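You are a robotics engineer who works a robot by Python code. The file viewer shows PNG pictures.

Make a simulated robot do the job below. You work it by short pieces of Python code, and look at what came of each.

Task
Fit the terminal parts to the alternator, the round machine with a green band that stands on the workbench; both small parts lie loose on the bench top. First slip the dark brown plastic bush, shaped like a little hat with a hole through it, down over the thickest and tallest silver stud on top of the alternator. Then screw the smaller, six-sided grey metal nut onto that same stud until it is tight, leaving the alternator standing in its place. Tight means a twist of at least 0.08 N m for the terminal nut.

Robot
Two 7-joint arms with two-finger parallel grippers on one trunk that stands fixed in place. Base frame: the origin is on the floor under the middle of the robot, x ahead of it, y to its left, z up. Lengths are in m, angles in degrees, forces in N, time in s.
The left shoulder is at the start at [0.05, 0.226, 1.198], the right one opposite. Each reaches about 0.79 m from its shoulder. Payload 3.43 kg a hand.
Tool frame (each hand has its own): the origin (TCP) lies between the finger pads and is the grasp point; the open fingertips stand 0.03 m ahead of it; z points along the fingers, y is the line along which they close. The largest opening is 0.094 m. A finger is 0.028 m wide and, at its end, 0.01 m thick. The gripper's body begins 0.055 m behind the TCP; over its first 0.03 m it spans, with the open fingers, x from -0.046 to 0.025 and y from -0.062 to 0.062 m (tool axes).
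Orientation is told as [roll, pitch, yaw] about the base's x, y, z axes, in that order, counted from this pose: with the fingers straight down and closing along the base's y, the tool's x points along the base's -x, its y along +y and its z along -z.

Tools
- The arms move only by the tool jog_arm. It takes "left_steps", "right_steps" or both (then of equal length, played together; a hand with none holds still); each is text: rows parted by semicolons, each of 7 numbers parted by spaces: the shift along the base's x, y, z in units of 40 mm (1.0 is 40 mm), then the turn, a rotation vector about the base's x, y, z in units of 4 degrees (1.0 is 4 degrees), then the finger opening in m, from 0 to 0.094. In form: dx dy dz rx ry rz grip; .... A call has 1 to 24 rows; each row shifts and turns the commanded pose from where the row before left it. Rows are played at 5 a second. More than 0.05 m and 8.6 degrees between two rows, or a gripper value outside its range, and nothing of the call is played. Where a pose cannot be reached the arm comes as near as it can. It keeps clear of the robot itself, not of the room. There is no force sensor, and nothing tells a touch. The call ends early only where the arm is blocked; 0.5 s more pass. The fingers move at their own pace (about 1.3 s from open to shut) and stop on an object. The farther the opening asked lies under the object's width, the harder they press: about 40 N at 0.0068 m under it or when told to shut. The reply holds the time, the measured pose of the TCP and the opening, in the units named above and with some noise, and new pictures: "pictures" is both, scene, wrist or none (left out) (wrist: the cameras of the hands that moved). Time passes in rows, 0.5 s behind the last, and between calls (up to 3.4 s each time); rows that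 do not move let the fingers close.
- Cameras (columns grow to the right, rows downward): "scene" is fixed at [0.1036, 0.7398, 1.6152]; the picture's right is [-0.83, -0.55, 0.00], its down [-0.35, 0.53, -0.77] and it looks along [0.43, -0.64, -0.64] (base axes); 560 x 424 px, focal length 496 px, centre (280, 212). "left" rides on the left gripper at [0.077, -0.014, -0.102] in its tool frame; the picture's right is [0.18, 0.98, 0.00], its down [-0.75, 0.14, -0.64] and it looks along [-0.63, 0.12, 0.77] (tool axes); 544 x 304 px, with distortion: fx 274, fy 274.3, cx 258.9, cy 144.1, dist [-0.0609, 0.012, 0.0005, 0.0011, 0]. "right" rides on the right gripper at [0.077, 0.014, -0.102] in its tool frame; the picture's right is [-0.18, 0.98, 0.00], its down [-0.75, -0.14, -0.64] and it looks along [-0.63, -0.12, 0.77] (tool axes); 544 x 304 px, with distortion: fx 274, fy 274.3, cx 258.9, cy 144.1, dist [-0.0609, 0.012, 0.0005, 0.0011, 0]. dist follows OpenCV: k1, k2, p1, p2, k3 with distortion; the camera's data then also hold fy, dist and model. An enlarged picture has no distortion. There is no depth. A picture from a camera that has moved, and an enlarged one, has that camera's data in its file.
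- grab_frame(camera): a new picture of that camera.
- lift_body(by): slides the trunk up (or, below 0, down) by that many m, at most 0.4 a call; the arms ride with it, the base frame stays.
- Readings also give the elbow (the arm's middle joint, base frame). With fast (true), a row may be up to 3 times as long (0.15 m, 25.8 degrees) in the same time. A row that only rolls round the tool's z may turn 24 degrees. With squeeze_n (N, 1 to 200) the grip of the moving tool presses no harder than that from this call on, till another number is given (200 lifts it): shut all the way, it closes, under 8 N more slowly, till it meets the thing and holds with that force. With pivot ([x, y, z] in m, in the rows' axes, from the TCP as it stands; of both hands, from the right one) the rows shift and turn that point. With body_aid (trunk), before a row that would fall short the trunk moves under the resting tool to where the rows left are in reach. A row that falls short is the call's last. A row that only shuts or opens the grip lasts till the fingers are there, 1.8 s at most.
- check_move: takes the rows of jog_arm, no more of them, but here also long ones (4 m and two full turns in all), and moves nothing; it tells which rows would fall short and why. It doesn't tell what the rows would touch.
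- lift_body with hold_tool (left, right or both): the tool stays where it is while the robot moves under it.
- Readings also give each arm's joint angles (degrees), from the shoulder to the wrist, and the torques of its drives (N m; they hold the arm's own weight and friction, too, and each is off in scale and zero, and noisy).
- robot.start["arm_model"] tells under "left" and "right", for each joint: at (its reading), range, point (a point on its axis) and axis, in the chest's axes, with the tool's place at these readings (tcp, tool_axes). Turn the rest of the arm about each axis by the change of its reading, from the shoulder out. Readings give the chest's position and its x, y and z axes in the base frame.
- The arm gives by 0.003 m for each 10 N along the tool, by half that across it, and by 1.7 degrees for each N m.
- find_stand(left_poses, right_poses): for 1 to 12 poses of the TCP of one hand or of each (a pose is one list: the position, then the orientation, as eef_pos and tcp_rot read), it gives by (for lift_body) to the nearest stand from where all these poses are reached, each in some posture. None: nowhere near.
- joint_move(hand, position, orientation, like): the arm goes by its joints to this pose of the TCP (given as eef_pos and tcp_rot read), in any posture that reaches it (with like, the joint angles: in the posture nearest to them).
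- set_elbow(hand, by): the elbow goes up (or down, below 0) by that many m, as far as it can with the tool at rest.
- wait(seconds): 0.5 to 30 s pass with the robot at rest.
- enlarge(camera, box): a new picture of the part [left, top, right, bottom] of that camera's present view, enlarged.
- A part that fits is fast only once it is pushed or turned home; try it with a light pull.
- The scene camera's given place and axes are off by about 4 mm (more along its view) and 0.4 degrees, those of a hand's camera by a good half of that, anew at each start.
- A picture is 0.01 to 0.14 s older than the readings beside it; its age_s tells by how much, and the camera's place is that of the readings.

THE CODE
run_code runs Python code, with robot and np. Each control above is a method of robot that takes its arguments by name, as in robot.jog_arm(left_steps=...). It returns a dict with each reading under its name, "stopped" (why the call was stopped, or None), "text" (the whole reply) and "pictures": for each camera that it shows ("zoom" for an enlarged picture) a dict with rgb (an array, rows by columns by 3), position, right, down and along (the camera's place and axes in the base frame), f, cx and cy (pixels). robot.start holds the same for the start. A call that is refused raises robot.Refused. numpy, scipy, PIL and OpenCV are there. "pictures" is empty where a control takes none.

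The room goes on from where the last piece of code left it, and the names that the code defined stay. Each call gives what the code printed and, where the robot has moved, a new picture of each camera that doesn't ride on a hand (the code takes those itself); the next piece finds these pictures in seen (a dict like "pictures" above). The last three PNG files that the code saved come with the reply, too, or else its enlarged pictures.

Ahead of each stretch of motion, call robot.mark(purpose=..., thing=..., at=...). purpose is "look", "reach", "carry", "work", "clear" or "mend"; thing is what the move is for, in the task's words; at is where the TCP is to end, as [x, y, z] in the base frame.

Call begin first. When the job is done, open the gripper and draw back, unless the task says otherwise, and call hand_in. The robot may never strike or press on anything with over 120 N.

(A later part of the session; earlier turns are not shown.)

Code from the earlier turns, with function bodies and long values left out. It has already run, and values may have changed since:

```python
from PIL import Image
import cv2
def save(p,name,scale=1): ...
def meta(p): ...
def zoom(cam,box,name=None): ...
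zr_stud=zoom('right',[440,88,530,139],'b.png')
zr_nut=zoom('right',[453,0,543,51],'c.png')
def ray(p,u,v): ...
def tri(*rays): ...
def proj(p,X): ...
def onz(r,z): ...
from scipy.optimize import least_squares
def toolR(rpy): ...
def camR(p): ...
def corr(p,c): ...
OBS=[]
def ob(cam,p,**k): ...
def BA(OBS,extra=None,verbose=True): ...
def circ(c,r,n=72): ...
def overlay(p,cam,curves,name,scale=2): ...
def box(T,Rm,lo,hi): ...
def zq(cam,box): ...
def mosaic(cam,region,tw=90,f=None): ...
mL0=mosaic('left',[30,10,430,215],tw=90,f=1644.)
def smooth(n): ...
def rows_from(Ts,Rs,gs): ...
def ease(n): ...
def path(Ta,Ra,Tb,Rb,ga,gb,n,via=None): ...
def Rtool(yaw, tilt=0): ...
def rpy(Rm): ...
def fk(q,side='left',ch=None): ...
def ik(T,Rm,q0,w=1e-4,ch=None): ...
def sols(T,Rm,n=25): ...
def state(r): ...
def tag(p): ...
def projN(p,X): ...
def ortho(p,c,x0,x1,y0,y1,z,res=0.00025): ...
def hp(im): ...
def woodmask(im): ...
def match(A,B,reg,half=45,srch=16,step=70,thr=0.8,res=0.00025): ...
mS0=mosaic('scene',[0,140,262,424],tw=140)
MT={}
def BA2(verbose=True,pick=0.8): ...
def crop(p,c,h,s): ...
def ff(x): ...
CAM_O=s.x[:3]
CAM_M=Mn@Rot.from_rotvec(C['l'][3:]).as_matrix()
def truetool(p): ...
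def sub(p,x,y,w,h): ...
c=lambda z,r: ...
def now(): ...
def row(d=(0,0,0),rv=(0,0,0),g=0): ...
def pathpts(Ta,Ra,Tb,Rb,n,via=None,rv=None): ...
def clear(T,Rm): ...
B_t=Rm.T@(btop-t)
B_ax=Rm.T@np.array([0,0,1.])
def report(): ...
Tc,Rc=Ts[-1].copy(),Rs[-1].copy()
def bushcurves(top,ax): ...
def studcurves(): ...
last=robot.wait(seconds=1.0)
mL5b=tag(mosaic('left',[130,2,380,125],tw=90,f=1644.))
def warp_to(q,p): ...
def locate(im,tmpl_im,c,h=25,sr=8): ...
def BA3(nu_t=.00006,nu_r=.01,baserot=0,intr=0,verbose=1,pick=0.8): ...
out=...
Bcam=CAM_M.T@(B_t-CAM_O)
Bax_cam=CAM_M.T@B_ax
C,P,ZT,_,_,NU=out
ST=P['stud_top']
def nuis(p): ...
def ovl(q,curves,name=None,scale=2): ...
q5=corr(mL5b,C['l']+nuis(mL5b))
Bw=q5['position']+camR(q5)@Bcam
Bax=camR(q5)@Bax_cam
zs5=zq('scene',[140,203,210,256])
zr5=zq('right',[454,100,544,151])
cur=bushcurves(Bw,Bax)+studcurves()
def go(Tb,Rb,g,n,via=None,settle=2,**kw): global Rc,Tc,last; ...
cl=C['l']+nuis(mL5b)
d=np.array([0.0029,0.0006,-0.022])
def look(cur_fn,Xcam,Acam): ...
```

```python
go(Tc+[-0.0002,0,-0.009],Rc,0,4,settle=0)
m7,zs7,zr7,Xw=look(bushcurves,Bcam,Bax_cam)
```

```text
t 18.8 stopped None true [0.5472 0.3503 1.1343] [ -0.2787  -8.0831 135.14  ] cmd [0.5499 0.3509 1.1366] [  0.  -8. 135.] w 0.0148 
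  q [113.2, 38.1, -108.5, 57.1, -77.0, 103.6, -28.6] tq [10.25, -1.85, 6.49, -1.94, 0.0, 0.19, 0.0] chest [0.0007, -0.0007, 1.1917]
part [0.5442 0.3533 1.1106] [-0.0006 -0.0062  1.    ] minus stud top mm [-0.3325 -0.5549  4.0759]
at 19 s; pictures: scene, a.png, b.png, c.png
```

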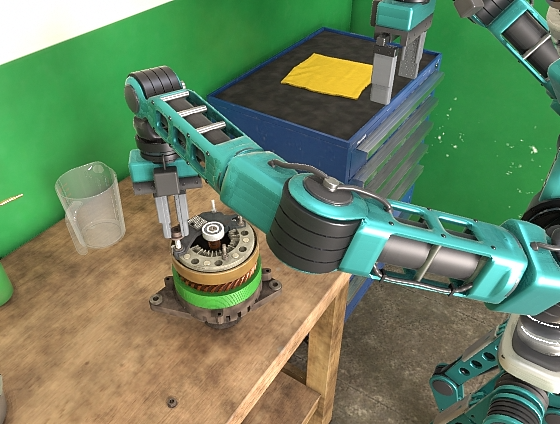

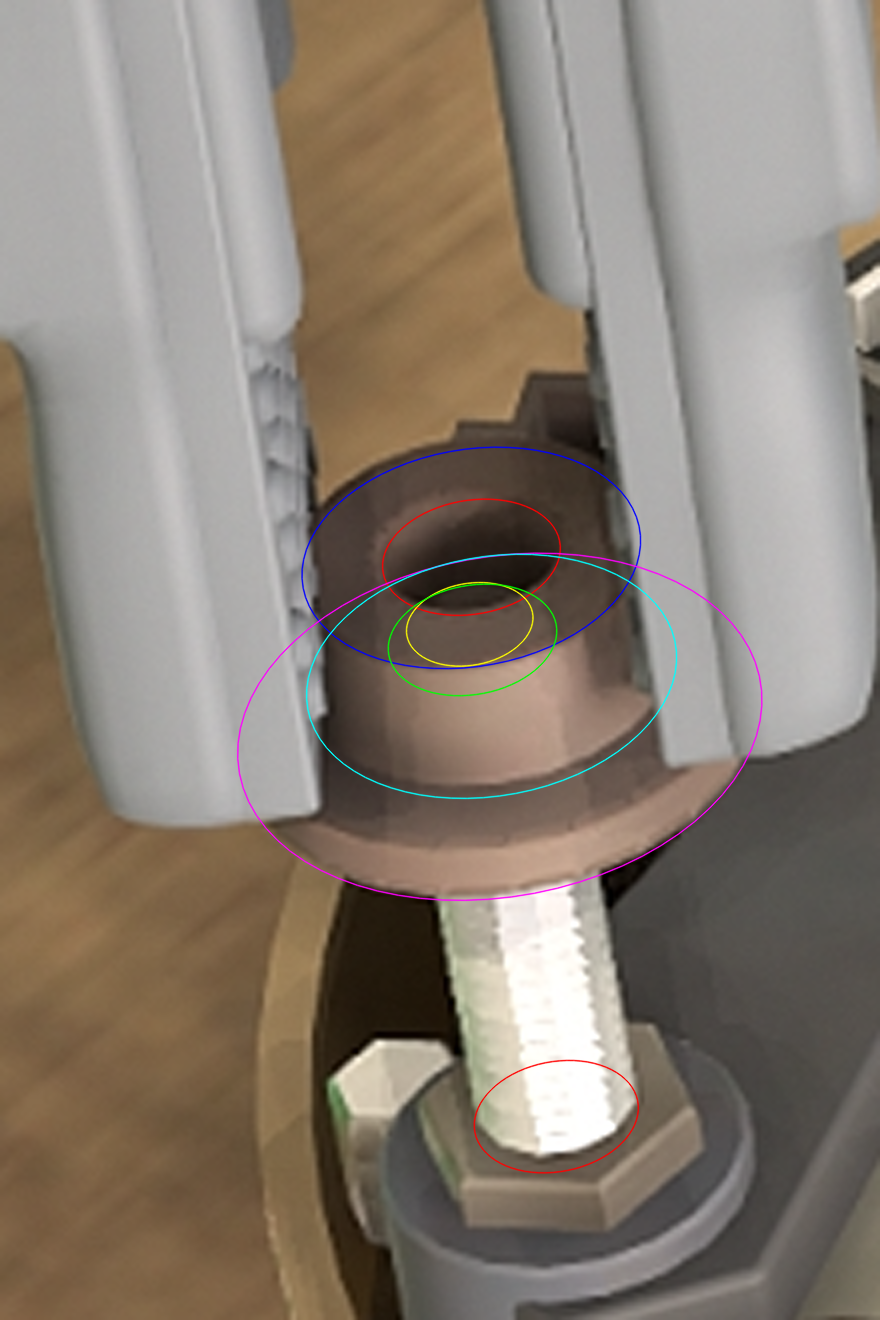

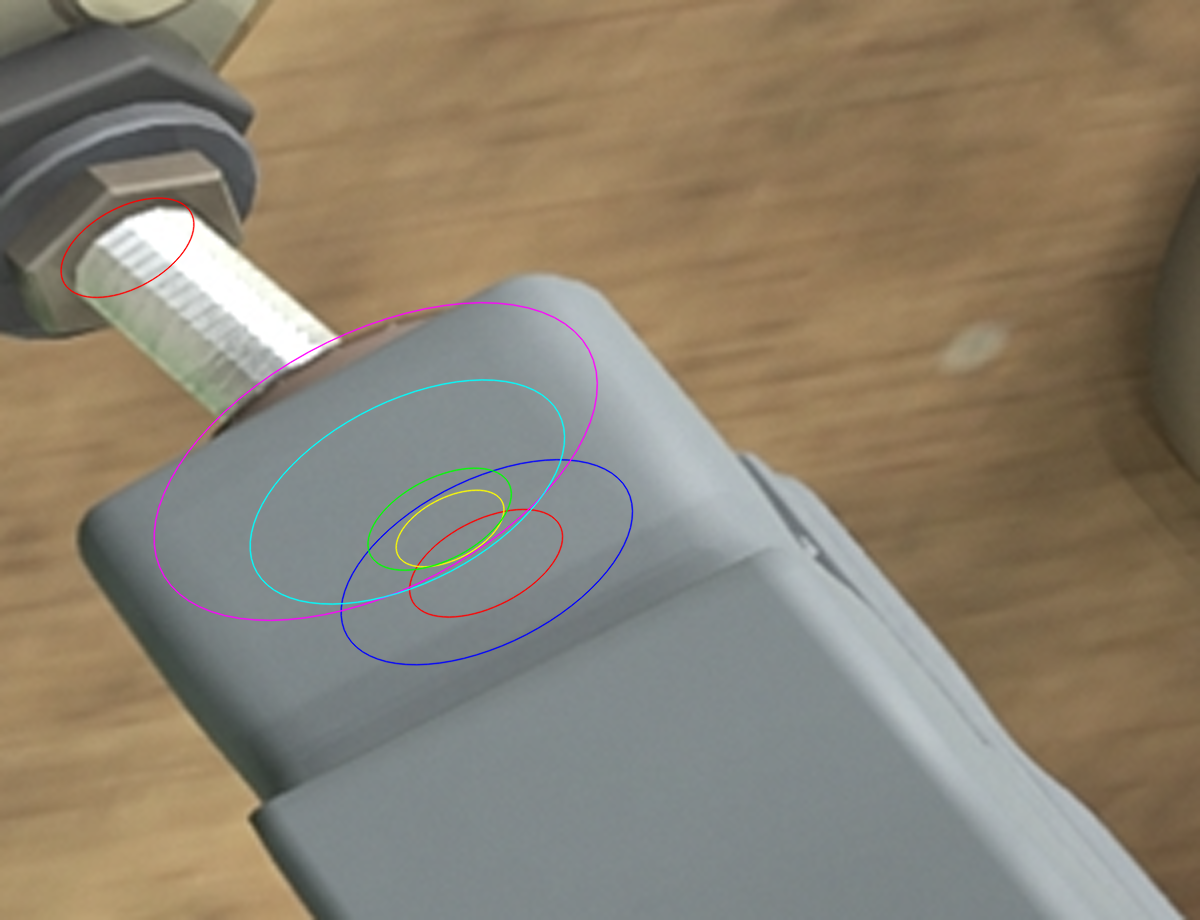

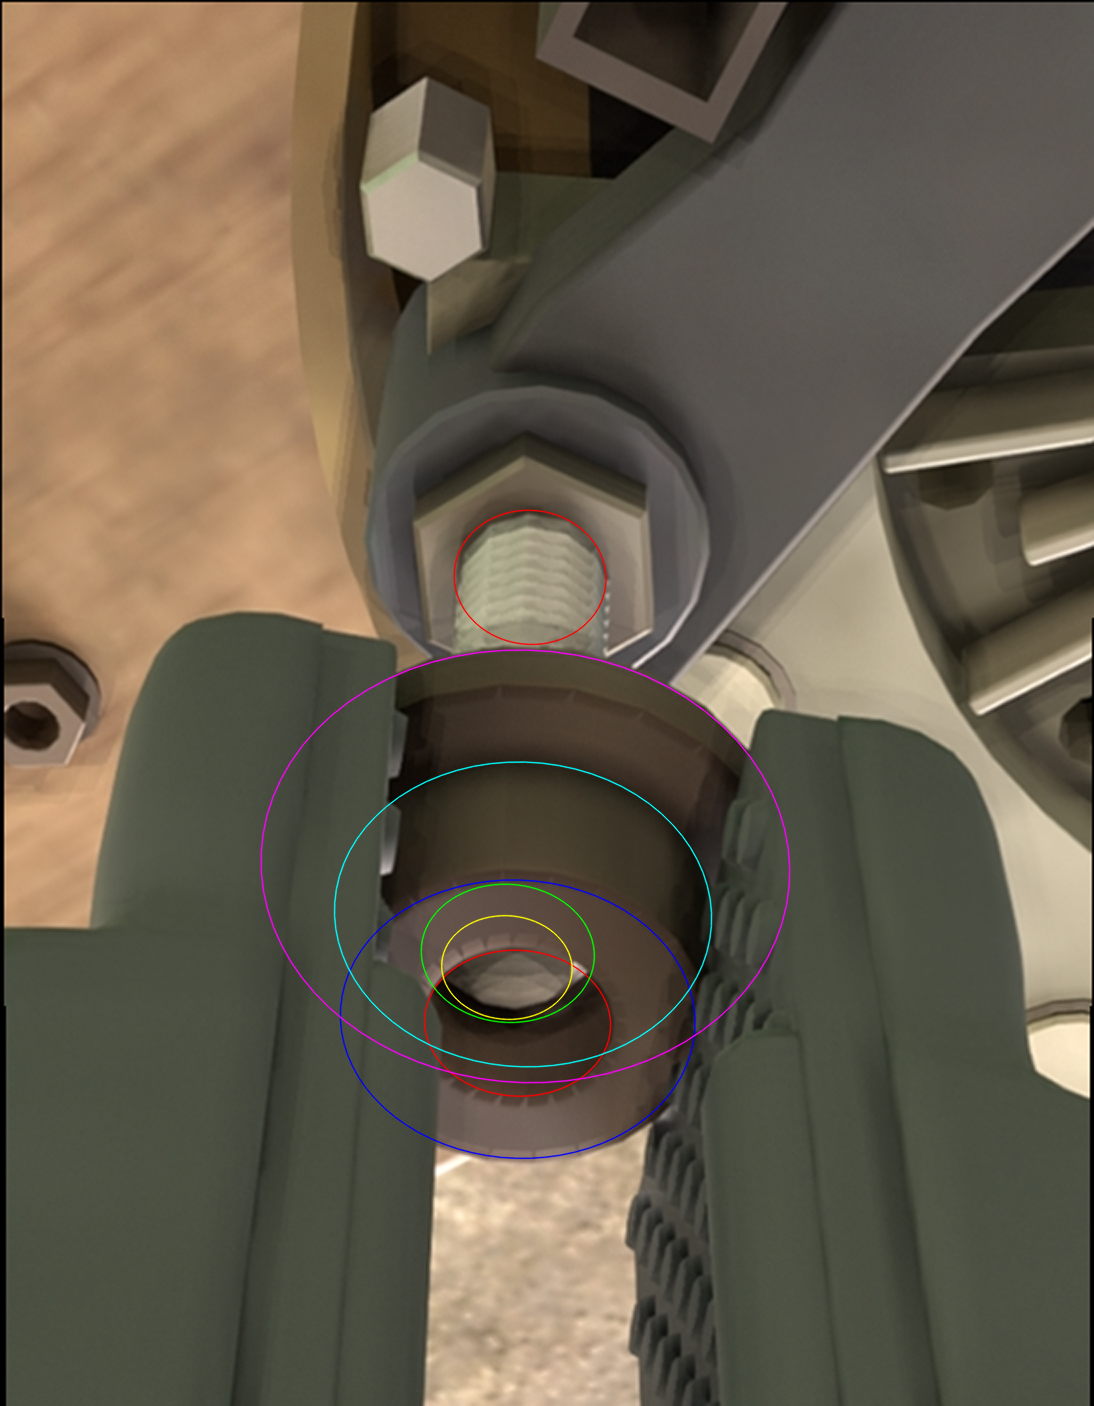

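```python
go(Tc+[0,0.0002,-0.0255],Rc,0,6,settle=0)
m8,zs8,zr8,Xw=look(bushcurves,Bcam,Bax_cam)
```

```text
t 20.4 stopped None true [0.5484 0.3504 1.1092] [  0.2043  -8.1433 135.0745] cmd [0.5499 0.3511 1.1111] [  0.  -8. 135.] w 0.0148 
  q [110.7, 38.9, -108.7, 58.4, -77.4, 101.2, -27.9] tq [10.25, -2.56, 6.8, -1.88, 0.01, 0.05, 0.04] chest [0.0007, -0.0007, 1.1917]
part [0.5453 0.3533 1.0855] [ 0.006  -0.0011  1.    ] minus stud top mm [  0.7993  -0.5552 -21.0056]
at 20 s; pictures: scene, a.png, b.png, c.png
```

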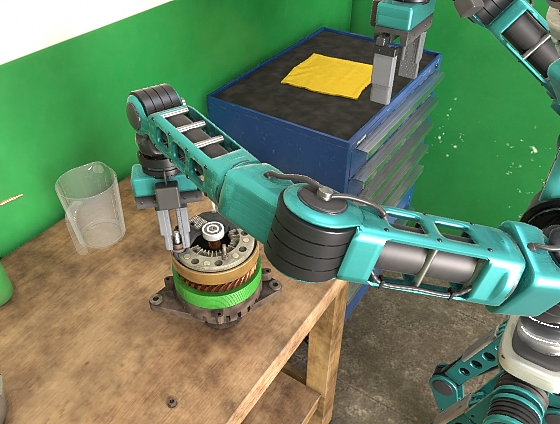

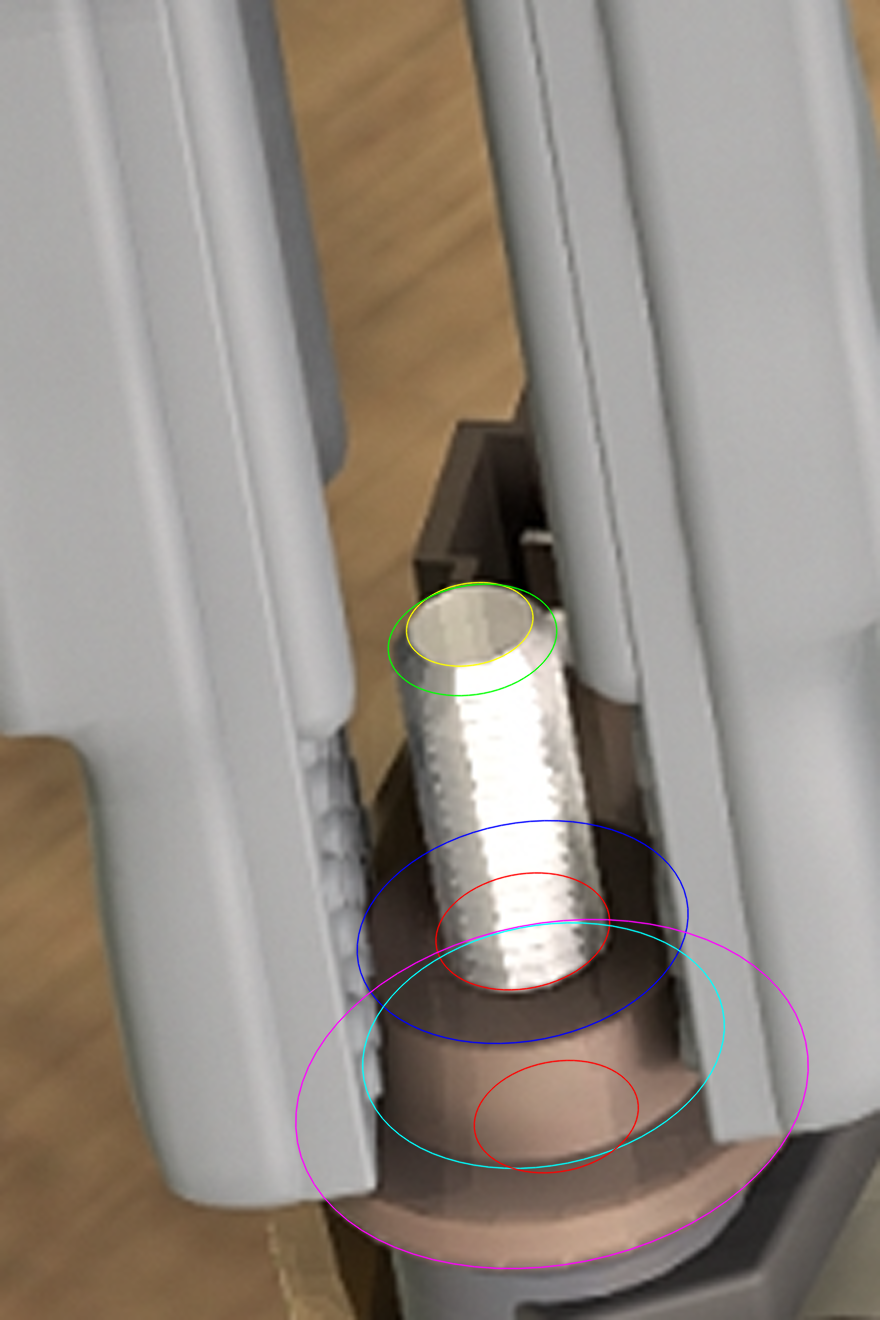

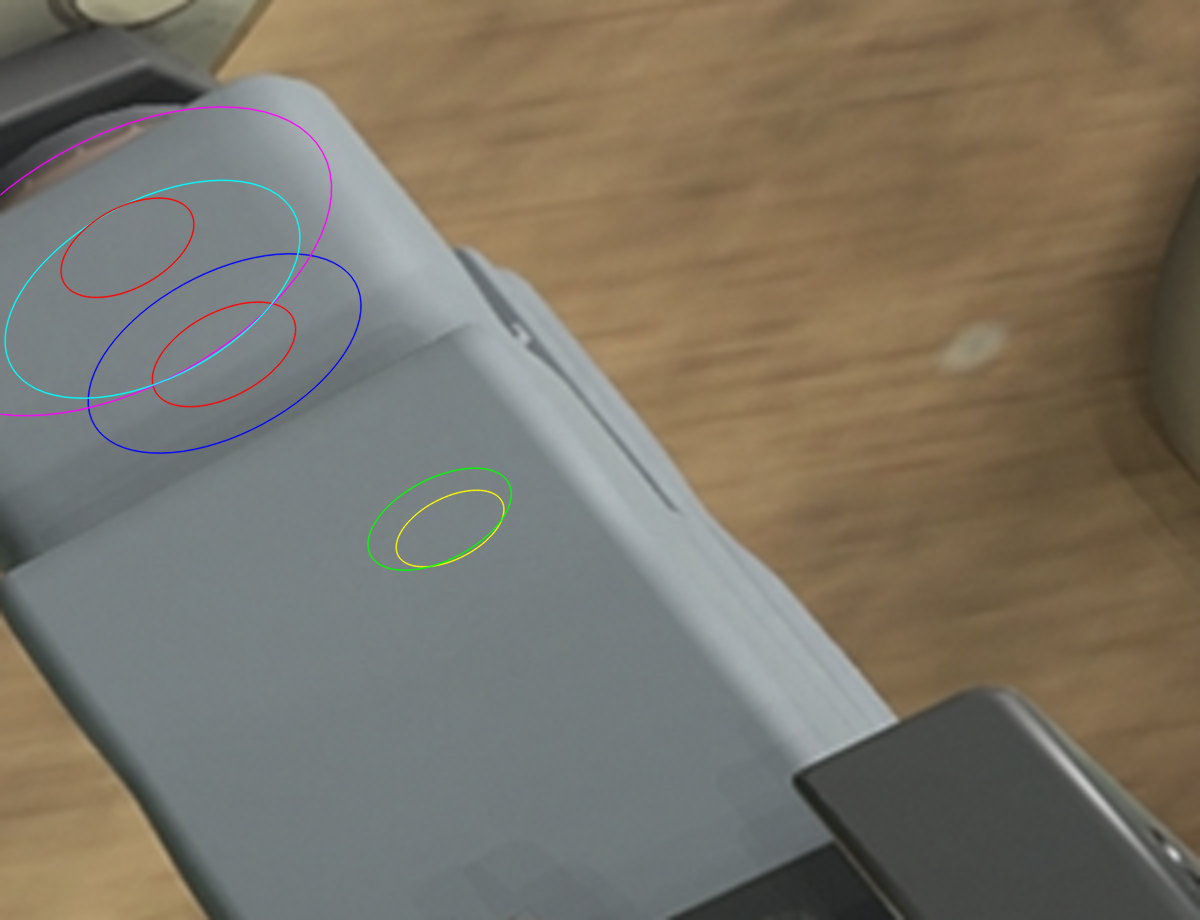

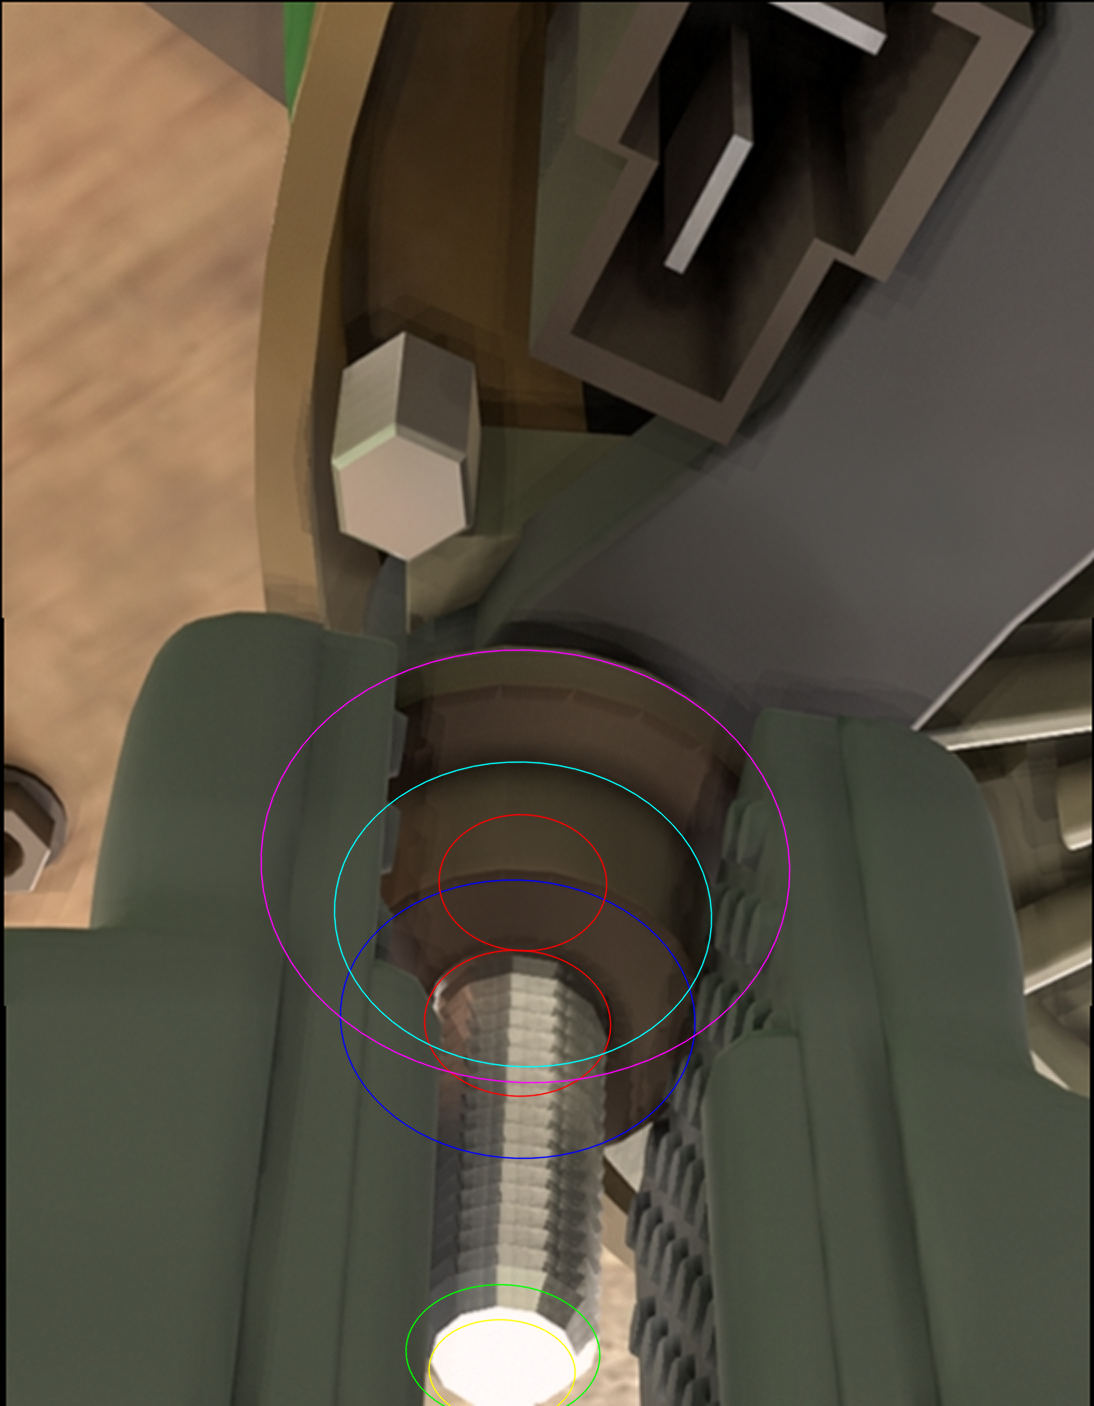

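```python
zsn=zq('scene',[137,371,207,424]);qs=corr(zsn,C['s'])
N0=P['nut'];print(N0,ZT)
im=ortho(zsn,C['s'],N0[0]-.015,N0[0]+.015,N0[1]-.015,N0[1]+.015,N0[2],res=0.00005)
im2=ortho(mL5b,cl,N0[0]-.015,N0[0]+.015,N0[1]-.015,N0[1]+.015,N0[2],res=0.00005)
im3=ortho(zr_nut,C['r'],N0[0]-.015,N0[0]+.015,N0[1]-.015,N0[1]+.015,N0[2],res=0.00005)
Image.fromarray(np.hstack([im,im2,im3])).save('a.png')
```

```text
[0.4682 0.4892 0.886 ] 0.8793368882632802
at 20 s; pictures: a.png
```

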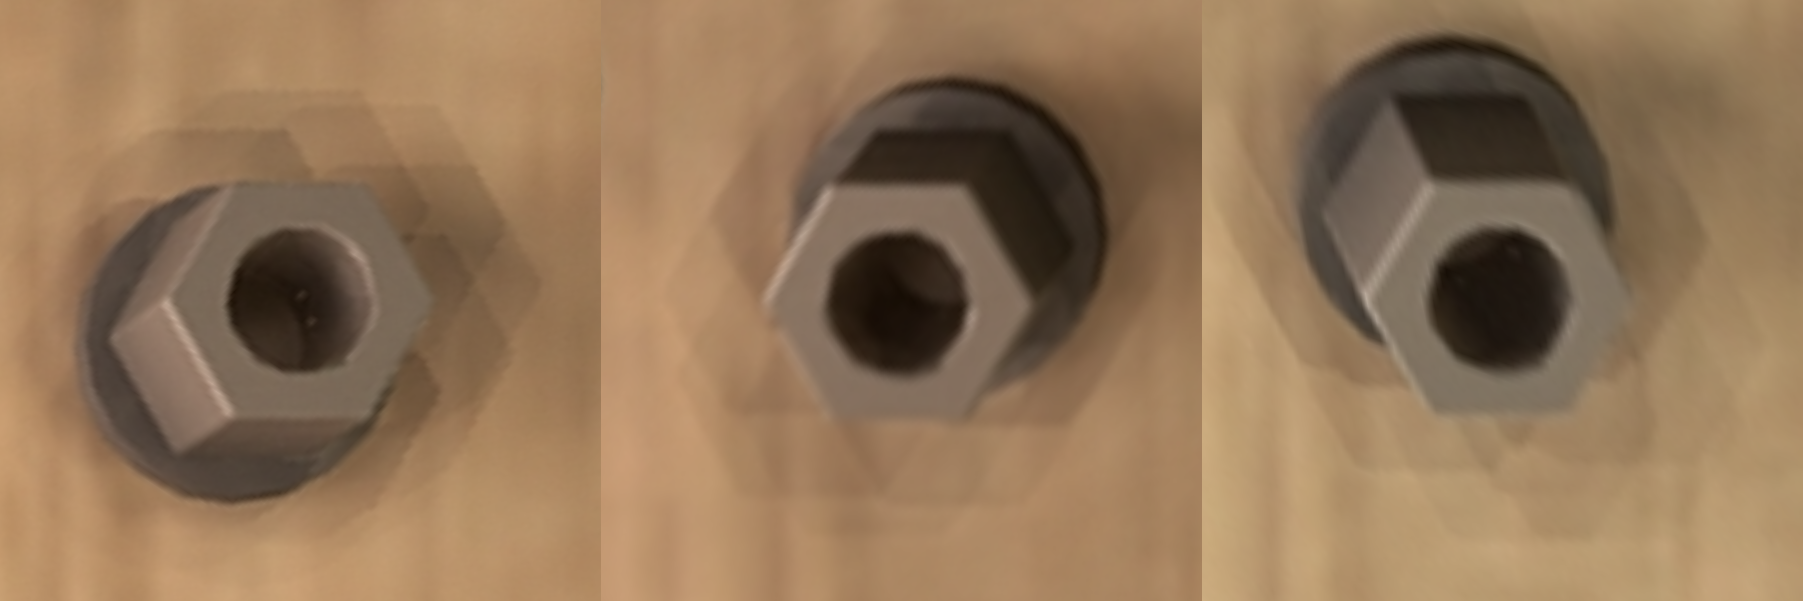

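```python
print('handle end',onz(ray(q5,243,655),0.885))
print('pot edge (scene)',onz(ray(corr(robot.start['pictures']['scene'],C['s']),6,410),0.88),onz(ray(corr(robot.start['pictures']['scene'],C['s']),3,378),0.95))
print('pot edge (right)',onz(ray(corr(zr_stud,C['r']),472,170),0.88))
Image.fromarray(ortho(mL0,C['l'],0.38,0.75,0.3,0.75,ZT,res=0.0007)).save('a.png')
Rn=Rtool(241,0);Tn=np.array([N0[0],N0[1],ZT+0.0017+0.03])
Tn_pre=Tn+[0,0,0.03]
Ta=Tc+[0,0,-0.001]
Ts,s=pathpts(Ta,Rc,Tn_pre,Rn,18,via=[Ta+[0,0,0.13],Ta+[-0.05,0.09,0.12],Tn+[0,0.02,0.3],Tn+[0,0,0.13]])
w=np.clip((s-0.1)/0.85,0,1)
Rs=[Rtool(135+106*u,8*(1-u)) for u in w]
for T_,R_ in zip(Ts,Rs): print(T_,np.round(rpy(R_)),round(clear(T_,R_),3))
rows=row((0,0,-0.001))+';'+row(g=0.03)+';'+rows_from(Ts+[Ts[-1]]*2,Rs+[Rs[-1]]*2,[0.03]*(len(Ts)+2))
print(robot.check_move(left_steps=rows)['text'])
print(ik(Tn,Rn,np.array([70,60,-85,74,-90,80,65.])))
```

```text
handle end [0.4567 0.6223 0.885 ]
pot edge (scene) [0.6785 0.6416 0.88  ] [0.6732 0.6229 0.95  ]
pot edge (right) [0.7366 0.6293 0.88  ]
[0.5499 0.3511 1.1101] [  0.  -8. 135.] -0.021
[0.5498 0.3512 1.1174] [  0.  -8. 135.] -0.014
[0.5492 0.3523 1.132 ] [  0.  -8. 135.] 0.0
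[0.5471 0.3562 1.1535] [  0.  -8. 135.] 0.022
[0.5409 0.3675 1.1796] [  0.  -7. 143.] 0.048
[0.5305 0.3868 1.1986] [  0.  -7. 152.] 0.067
[0.5171 0.4115 1.2055] [  0.  -6. 160.] 0.075
[0.5036 0.4363 1.1987] [  0.  -5. 168.] 0.077
[0.4923 0.4564 1.1811] [  0.  -5. 177.] 0.078
[0.484  0.4707 1.157 ] [   0.   -4. -175.] 0.08
[0.4782 0.48   1.13  ] [   0.   -4. -167.] 0.087
[0.4742 0.4857 1.1015] [   0.   -3. -158.] 0.08
[0.4715 0.4889 1.0726] [   0.   -2. -150.] 0.061
[0.4698 0.4903 1.0434] [   0.   -2. -142.] 0.053
[0.4688 0.4905 1.0142] [   0.   -1. -134.] 0.055
[0.4683 0.49   0.9849] [   0.   -0. -125.] 0.057
[0.4682 0.4895 0.963 ] [   0.    0. -119.] 0.06
[0.4682 0.4892 0.9484] [   0.    0. -119.] 0.06
[0.4682 0.4892 0.941 ] [   0.    0. -119.] 0.06
every row is in reach
(array([ 72.7744,  67.6406, -83.7623,  73.5524, -93.5202,  78.8488,
        66.8893]), np.float64(5.092530689873612e-06))
at 20 s; pictures: scene, a.png
```

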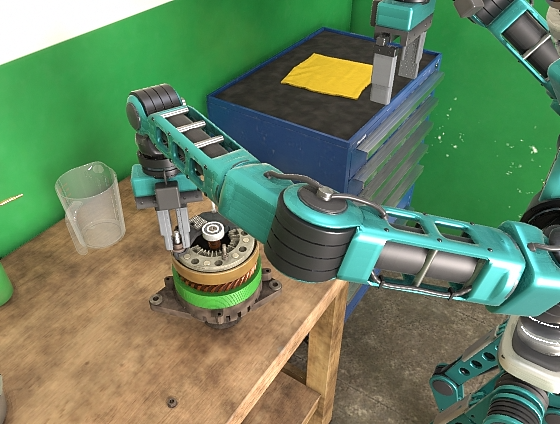

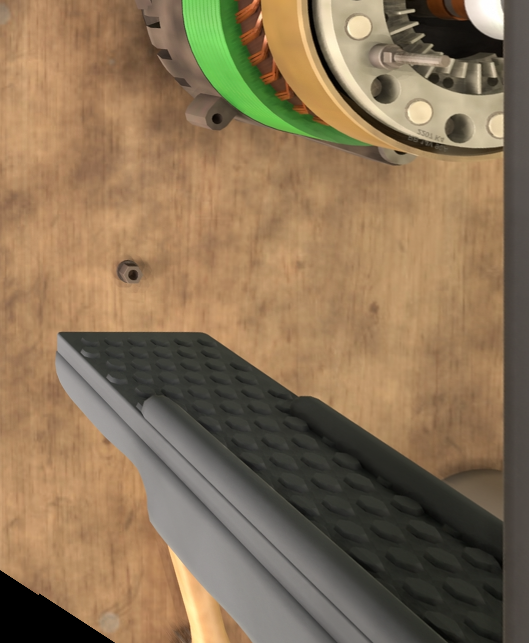

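```python
robot.mark(purpose='clear',thing='dark brown plastic bush',at=[float(v) for v in Ta])
last=robot.jog_arm(left_steps=row((0,0,-0.001))+';'+row(g=0.03));Tc=Ta.copy();report()
assert last['left_width']>0.027
robot.mark(purpose='reach',thing='six-sided grey metal nut',at=[float(v) for v in Tn])
last=robot.jog_arm(left_steps=rows_from(Ts+[Ts[-1]]*2,Rs+[Rs[-1]]*2,[0.03]*(len(Ts)+2)));Tc,Rc=Ts[-1].copy(),Rs[-1].copy();report()
def hexa(c,af,ang,z=None):
    a=np.radians(ang+60*np.arange(7));c=np.array(c,float)
    if z is not None: c[2]=z
    return c+af/np.sqrt(3)*np.c_[np.cos(a),np.sin(a),0*a]
def nutcurves(top,ang=1): return [circ(top,.00365),hexa(top,.0118,ang),circ(top-[0,0,.0067],.008),hexa(top-[0,0,.0057],.0118,ang)]
mN=tag(mosaic('left',[170,2,350,160],tw=90,f=1644.));ovl(corr(mN,C['l']),nutcurves(N0),'a.png',1)
zsb=zq('scene',[140,214,210,267]);ovl(sub(corr(zsb,C['s']),170,60,240,280),bushcurves(np.array([ST[0],ST[1],1.0858]),[0,0,1])+studcurves(),'b.png',4)
zsn2=zq('scene',[125,350,223,424]);save(zsn2,'c.png',2)
```

```text
t 21.0 stopped None true [0.547  0.3513 1.1081] [  0.1446  -8.175  135.0764] cmd [0.5499 0.3511 1.1101] [  0.  -8. 135.] w 0.0296 
  q [110.7, 39.1, -108.7, 58.7, -77.4, 101.1, -27.9] tq [10.3, -1.81, 6.63, -1.78, -0.08, 0.1, 0.05] chest [0.0007, -0.0008, 1.1917]
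t 25.1 stopped None true [0.4663 0.4889 0.9393] [   0.0176    0.0507 -119.1761] cmd [0.4682 0.4892 0.941 ] [   0.    0. -119.] w 0.0296 
  q [102.4, 66.6, -119.9, 74.8, -80.0, 73.6, 66.4] tq [7.9, -1.83, 7.59, -0.85, -0.1, 0.1, 0.0] chest [0.0007, -0.0008, 1.1915]
at 25 s; pictures: scene, a.png, b.png, c.png
```

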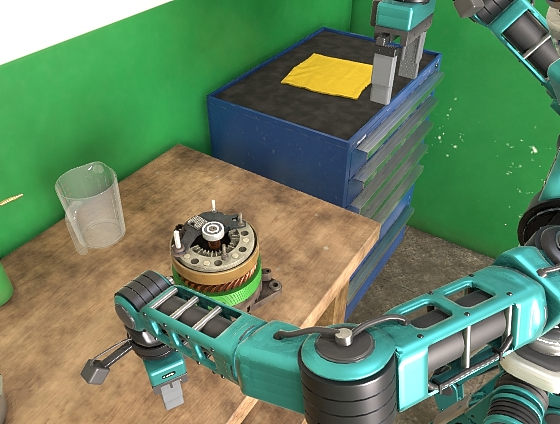

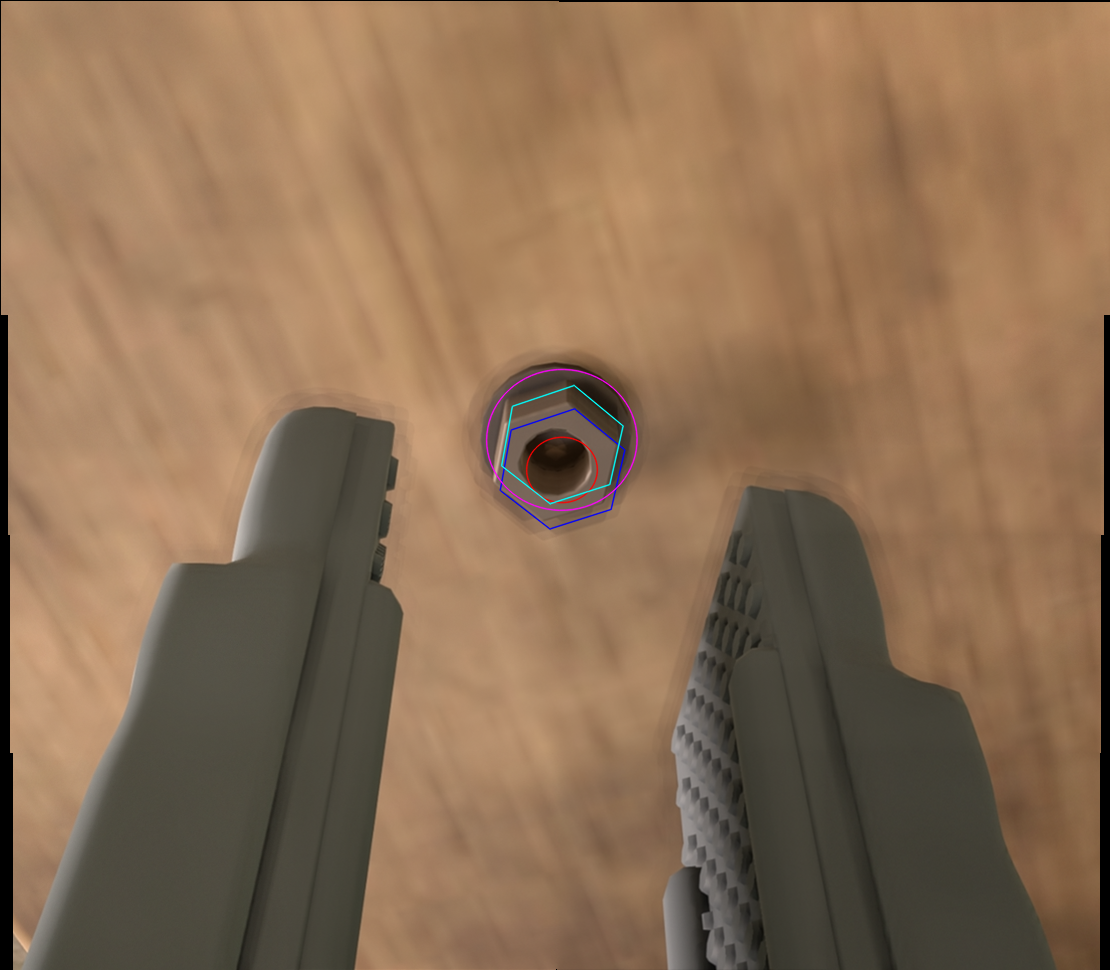

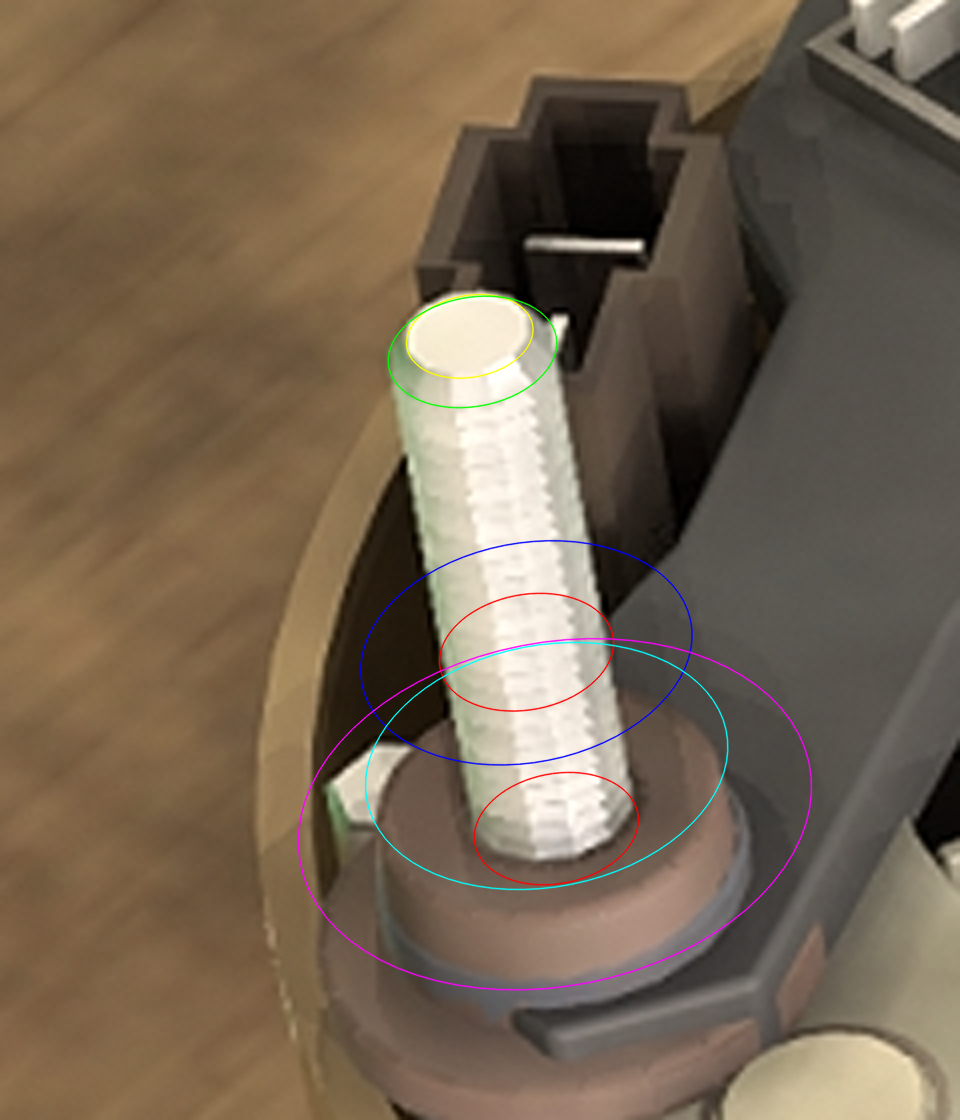

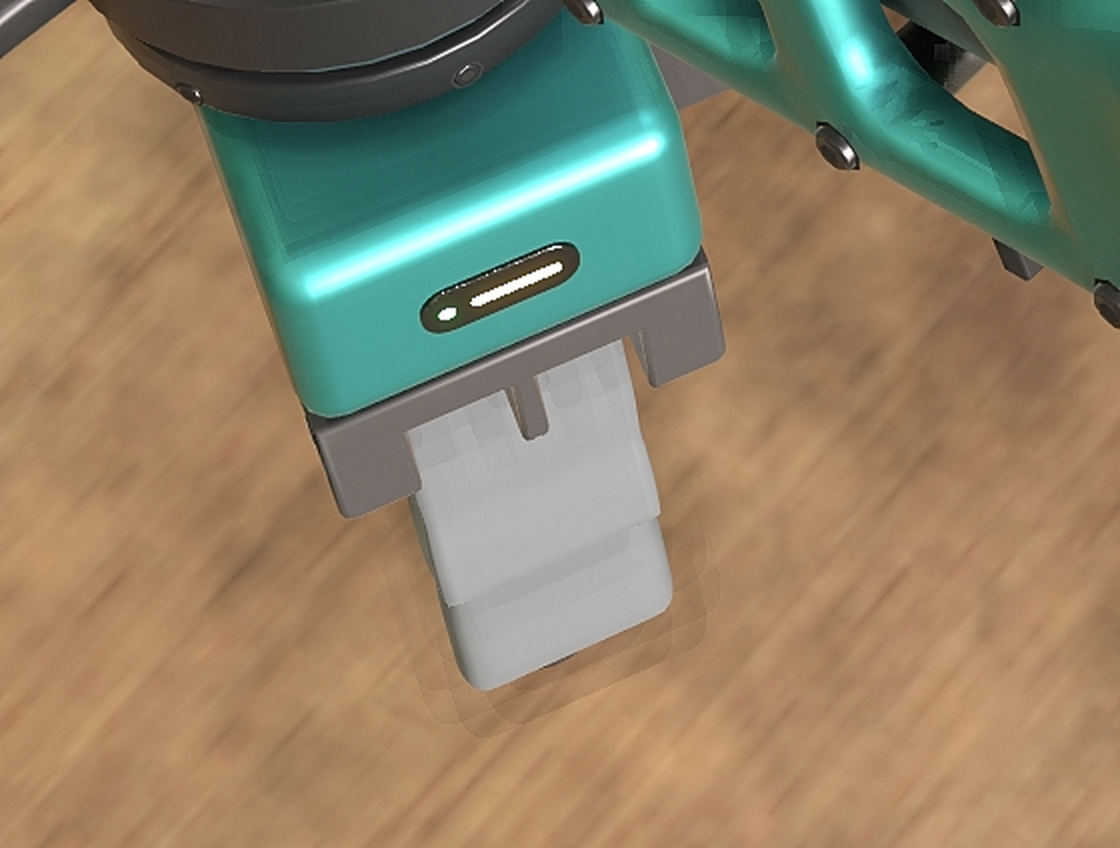

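```python
zrb=zq('right',[440,88,530,139])
ovl(sub(corr(zsb,C['s']),170,60,240,320),bushcurves(np.array([ST[0],ST[1],1.0752]),[0,0,1])+studcurves()[:2],'b.png',3)
ovl(sub(corr(zrb,C['r']),20,60,330,230),bushcurves(np.array([ST[0],ST[1],1.0752]),[0,0,1])+studcurves()[:2],'c.png',3)
rowsim=[]
for z in (1.070,1.074,1.078):
    ims=[]
    for p,cc in ((zsb,C['s']),(zrb,C['r']),(m8,cl)):
        im=ortho(p,cc,ST[0]-.01,ST[0]+.05,ST[1]-.05,ST[1]+.01,z,res=0.00015).copy()
        cv2.circle(im,(67,333),int(.025/.00015),(255,0,0),1)
        for k in range(0,400,67): cv2.line(im,(k,0),(k,400),(0,255,255),1);cv2.line(im,(0,k),(400,k),(0,255,255),1)
        ims.append(im[:400,:400])
    rowsim.append(np.hstack(ims))
Image.fromarray(np.vstack(rowsim)).save('a.png')
```

```text
at 25 s; pictures: b.png, c.png, a.png
```

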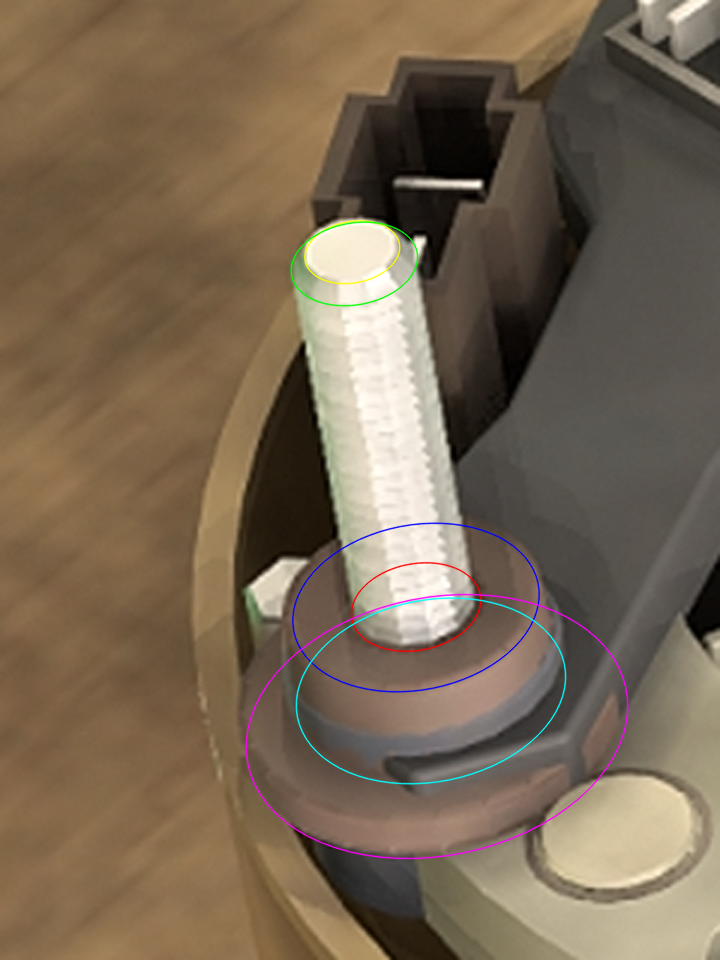

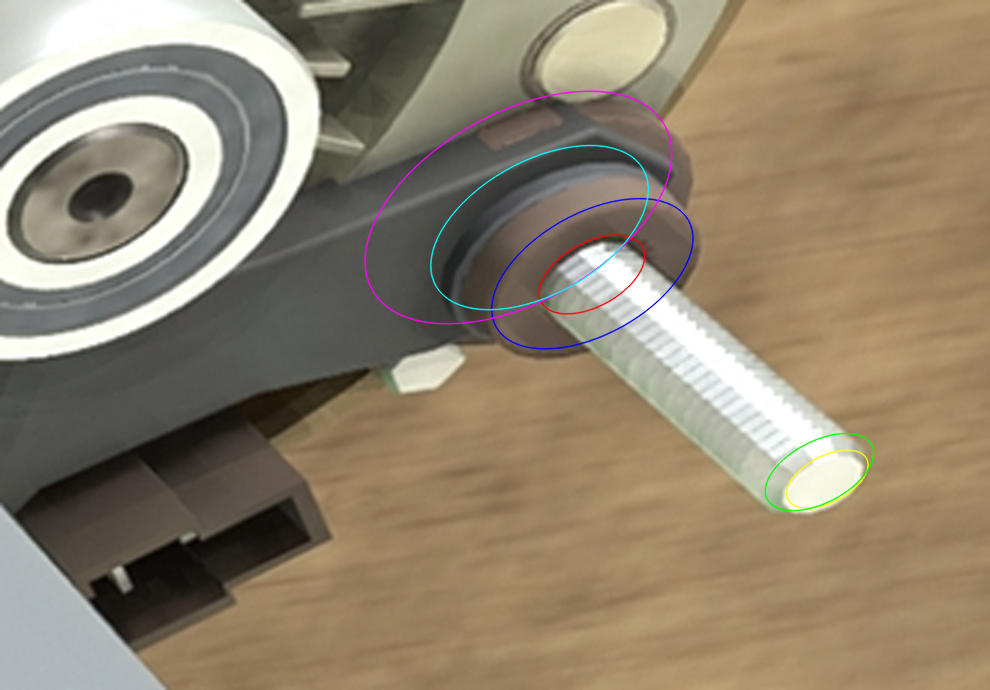

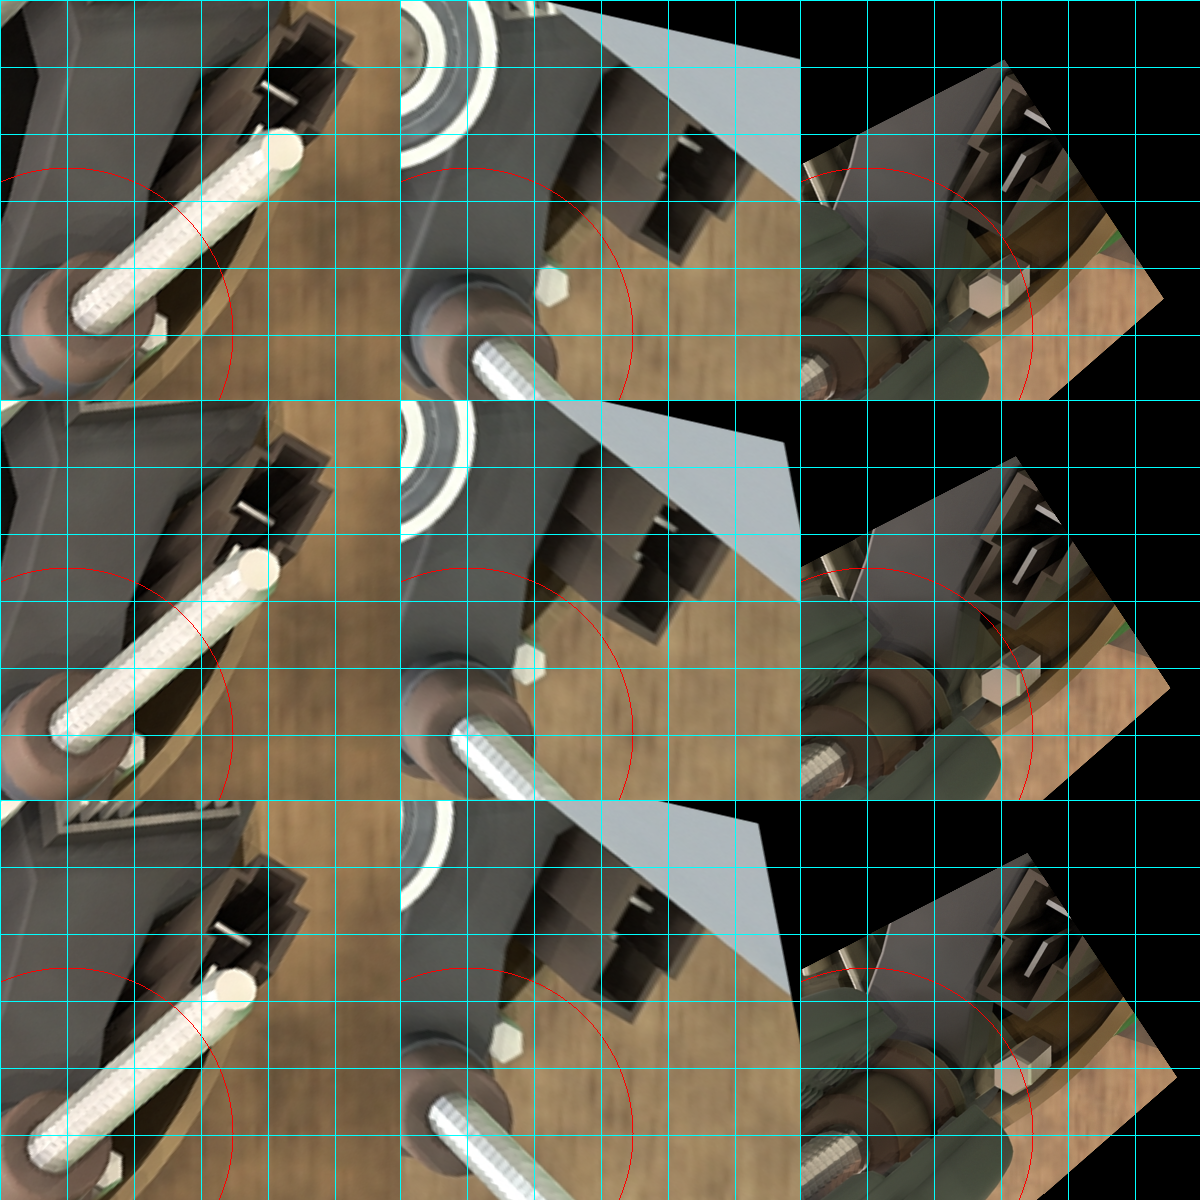

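```python
def pnp(p,X,uv,c0,w=None,prior=(.001,.15),verbose=True):
    X=np.array(X);uv=np.array(uv);w=np.ones((len(X),2)) if w is None else np.array(w)
    sg=np.array([prior[0]]*3+[np.radians(prior[1])]*3)
    f=lambda c:np.r_[((projN(corr(p,c),X)-uv)*w).ravel(),(c-c0)/sg]
    s=least_squares(f,c0,x_scale=.001,loss='soft_l1',f_scale=1.5)
    e=projN(corr(p,s.x),X)-uv
    if verbose: print('pnp n',len(X),'delta mm/deg',(s.x-c0)[:3]*1000,np.degrees((s.x-c0)[3:]),'rms px',np.sqrt((e**2).mean(0)),'sd',np.sqrt(np.diag(np.linalg.inv(s.jac.T@s.jac)))[:3]*1000)
    return s.x
def benchpnp(m,reg):
    X=[];uv=[]
    for ref,cc in ((mS0,C['s']),(mL0,C['l']+nuis(mL0))):
        k='s' if ref is mS0 else 'l'
        for ka,pa,ua,kb,pb,ub in match((ref,k),(m,'l'),reg,half=35,step=40,srch=14):
            X.append(onz(ray(corr(ref,cc),*ua),ZT));uv.append(ub)
    return pnp(m,X,uv,C['l'],w=np.full((len(X),2),0.6))
mNw=tag(mosaic('left',[60,2,480,160],tw=130,f=1100.))
cN=benchpnp(mNw,(0.39,0.62,0.38,0.62,ZT))
q=corr(mN,cN);ovl(sub(q,450,340,210,210),nutcurves(N0),'a.png',5)
def toolof(q): Rm=camR(q)@CAM_M.T;return q['position']-Rm@CAM_O,Rm
t,Rm=toolof(q);print(t,rpy(Rm),'nut in tool',Rm.T@(N0-t),'cmd',Tc)
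```

```text
87 shift mm [-0.4539  1.0391] sd [0.1322 0.2165] cc 0.96087781999303
91 shift mm [-1.4901  0.6978] sd [0.2531 0.2556] cc 0.9412544225598429
pnp n 178 delta mm/deg [ 0.5554  0.2793 -0.1048] [-0.1598 -0.0039 -0.0488] rms px [0.5449 0.831 ] sd [0.1917 0.2541 0.117 ]
[0.4666 0.4883 0.9397] [   0.0134   -0.1127 -119.1408] nut in tool [0.0016 0.0009 0.0537] cmd [0.4682 0.4892 0.941 ]
at 25 s; pictures: a.png
```

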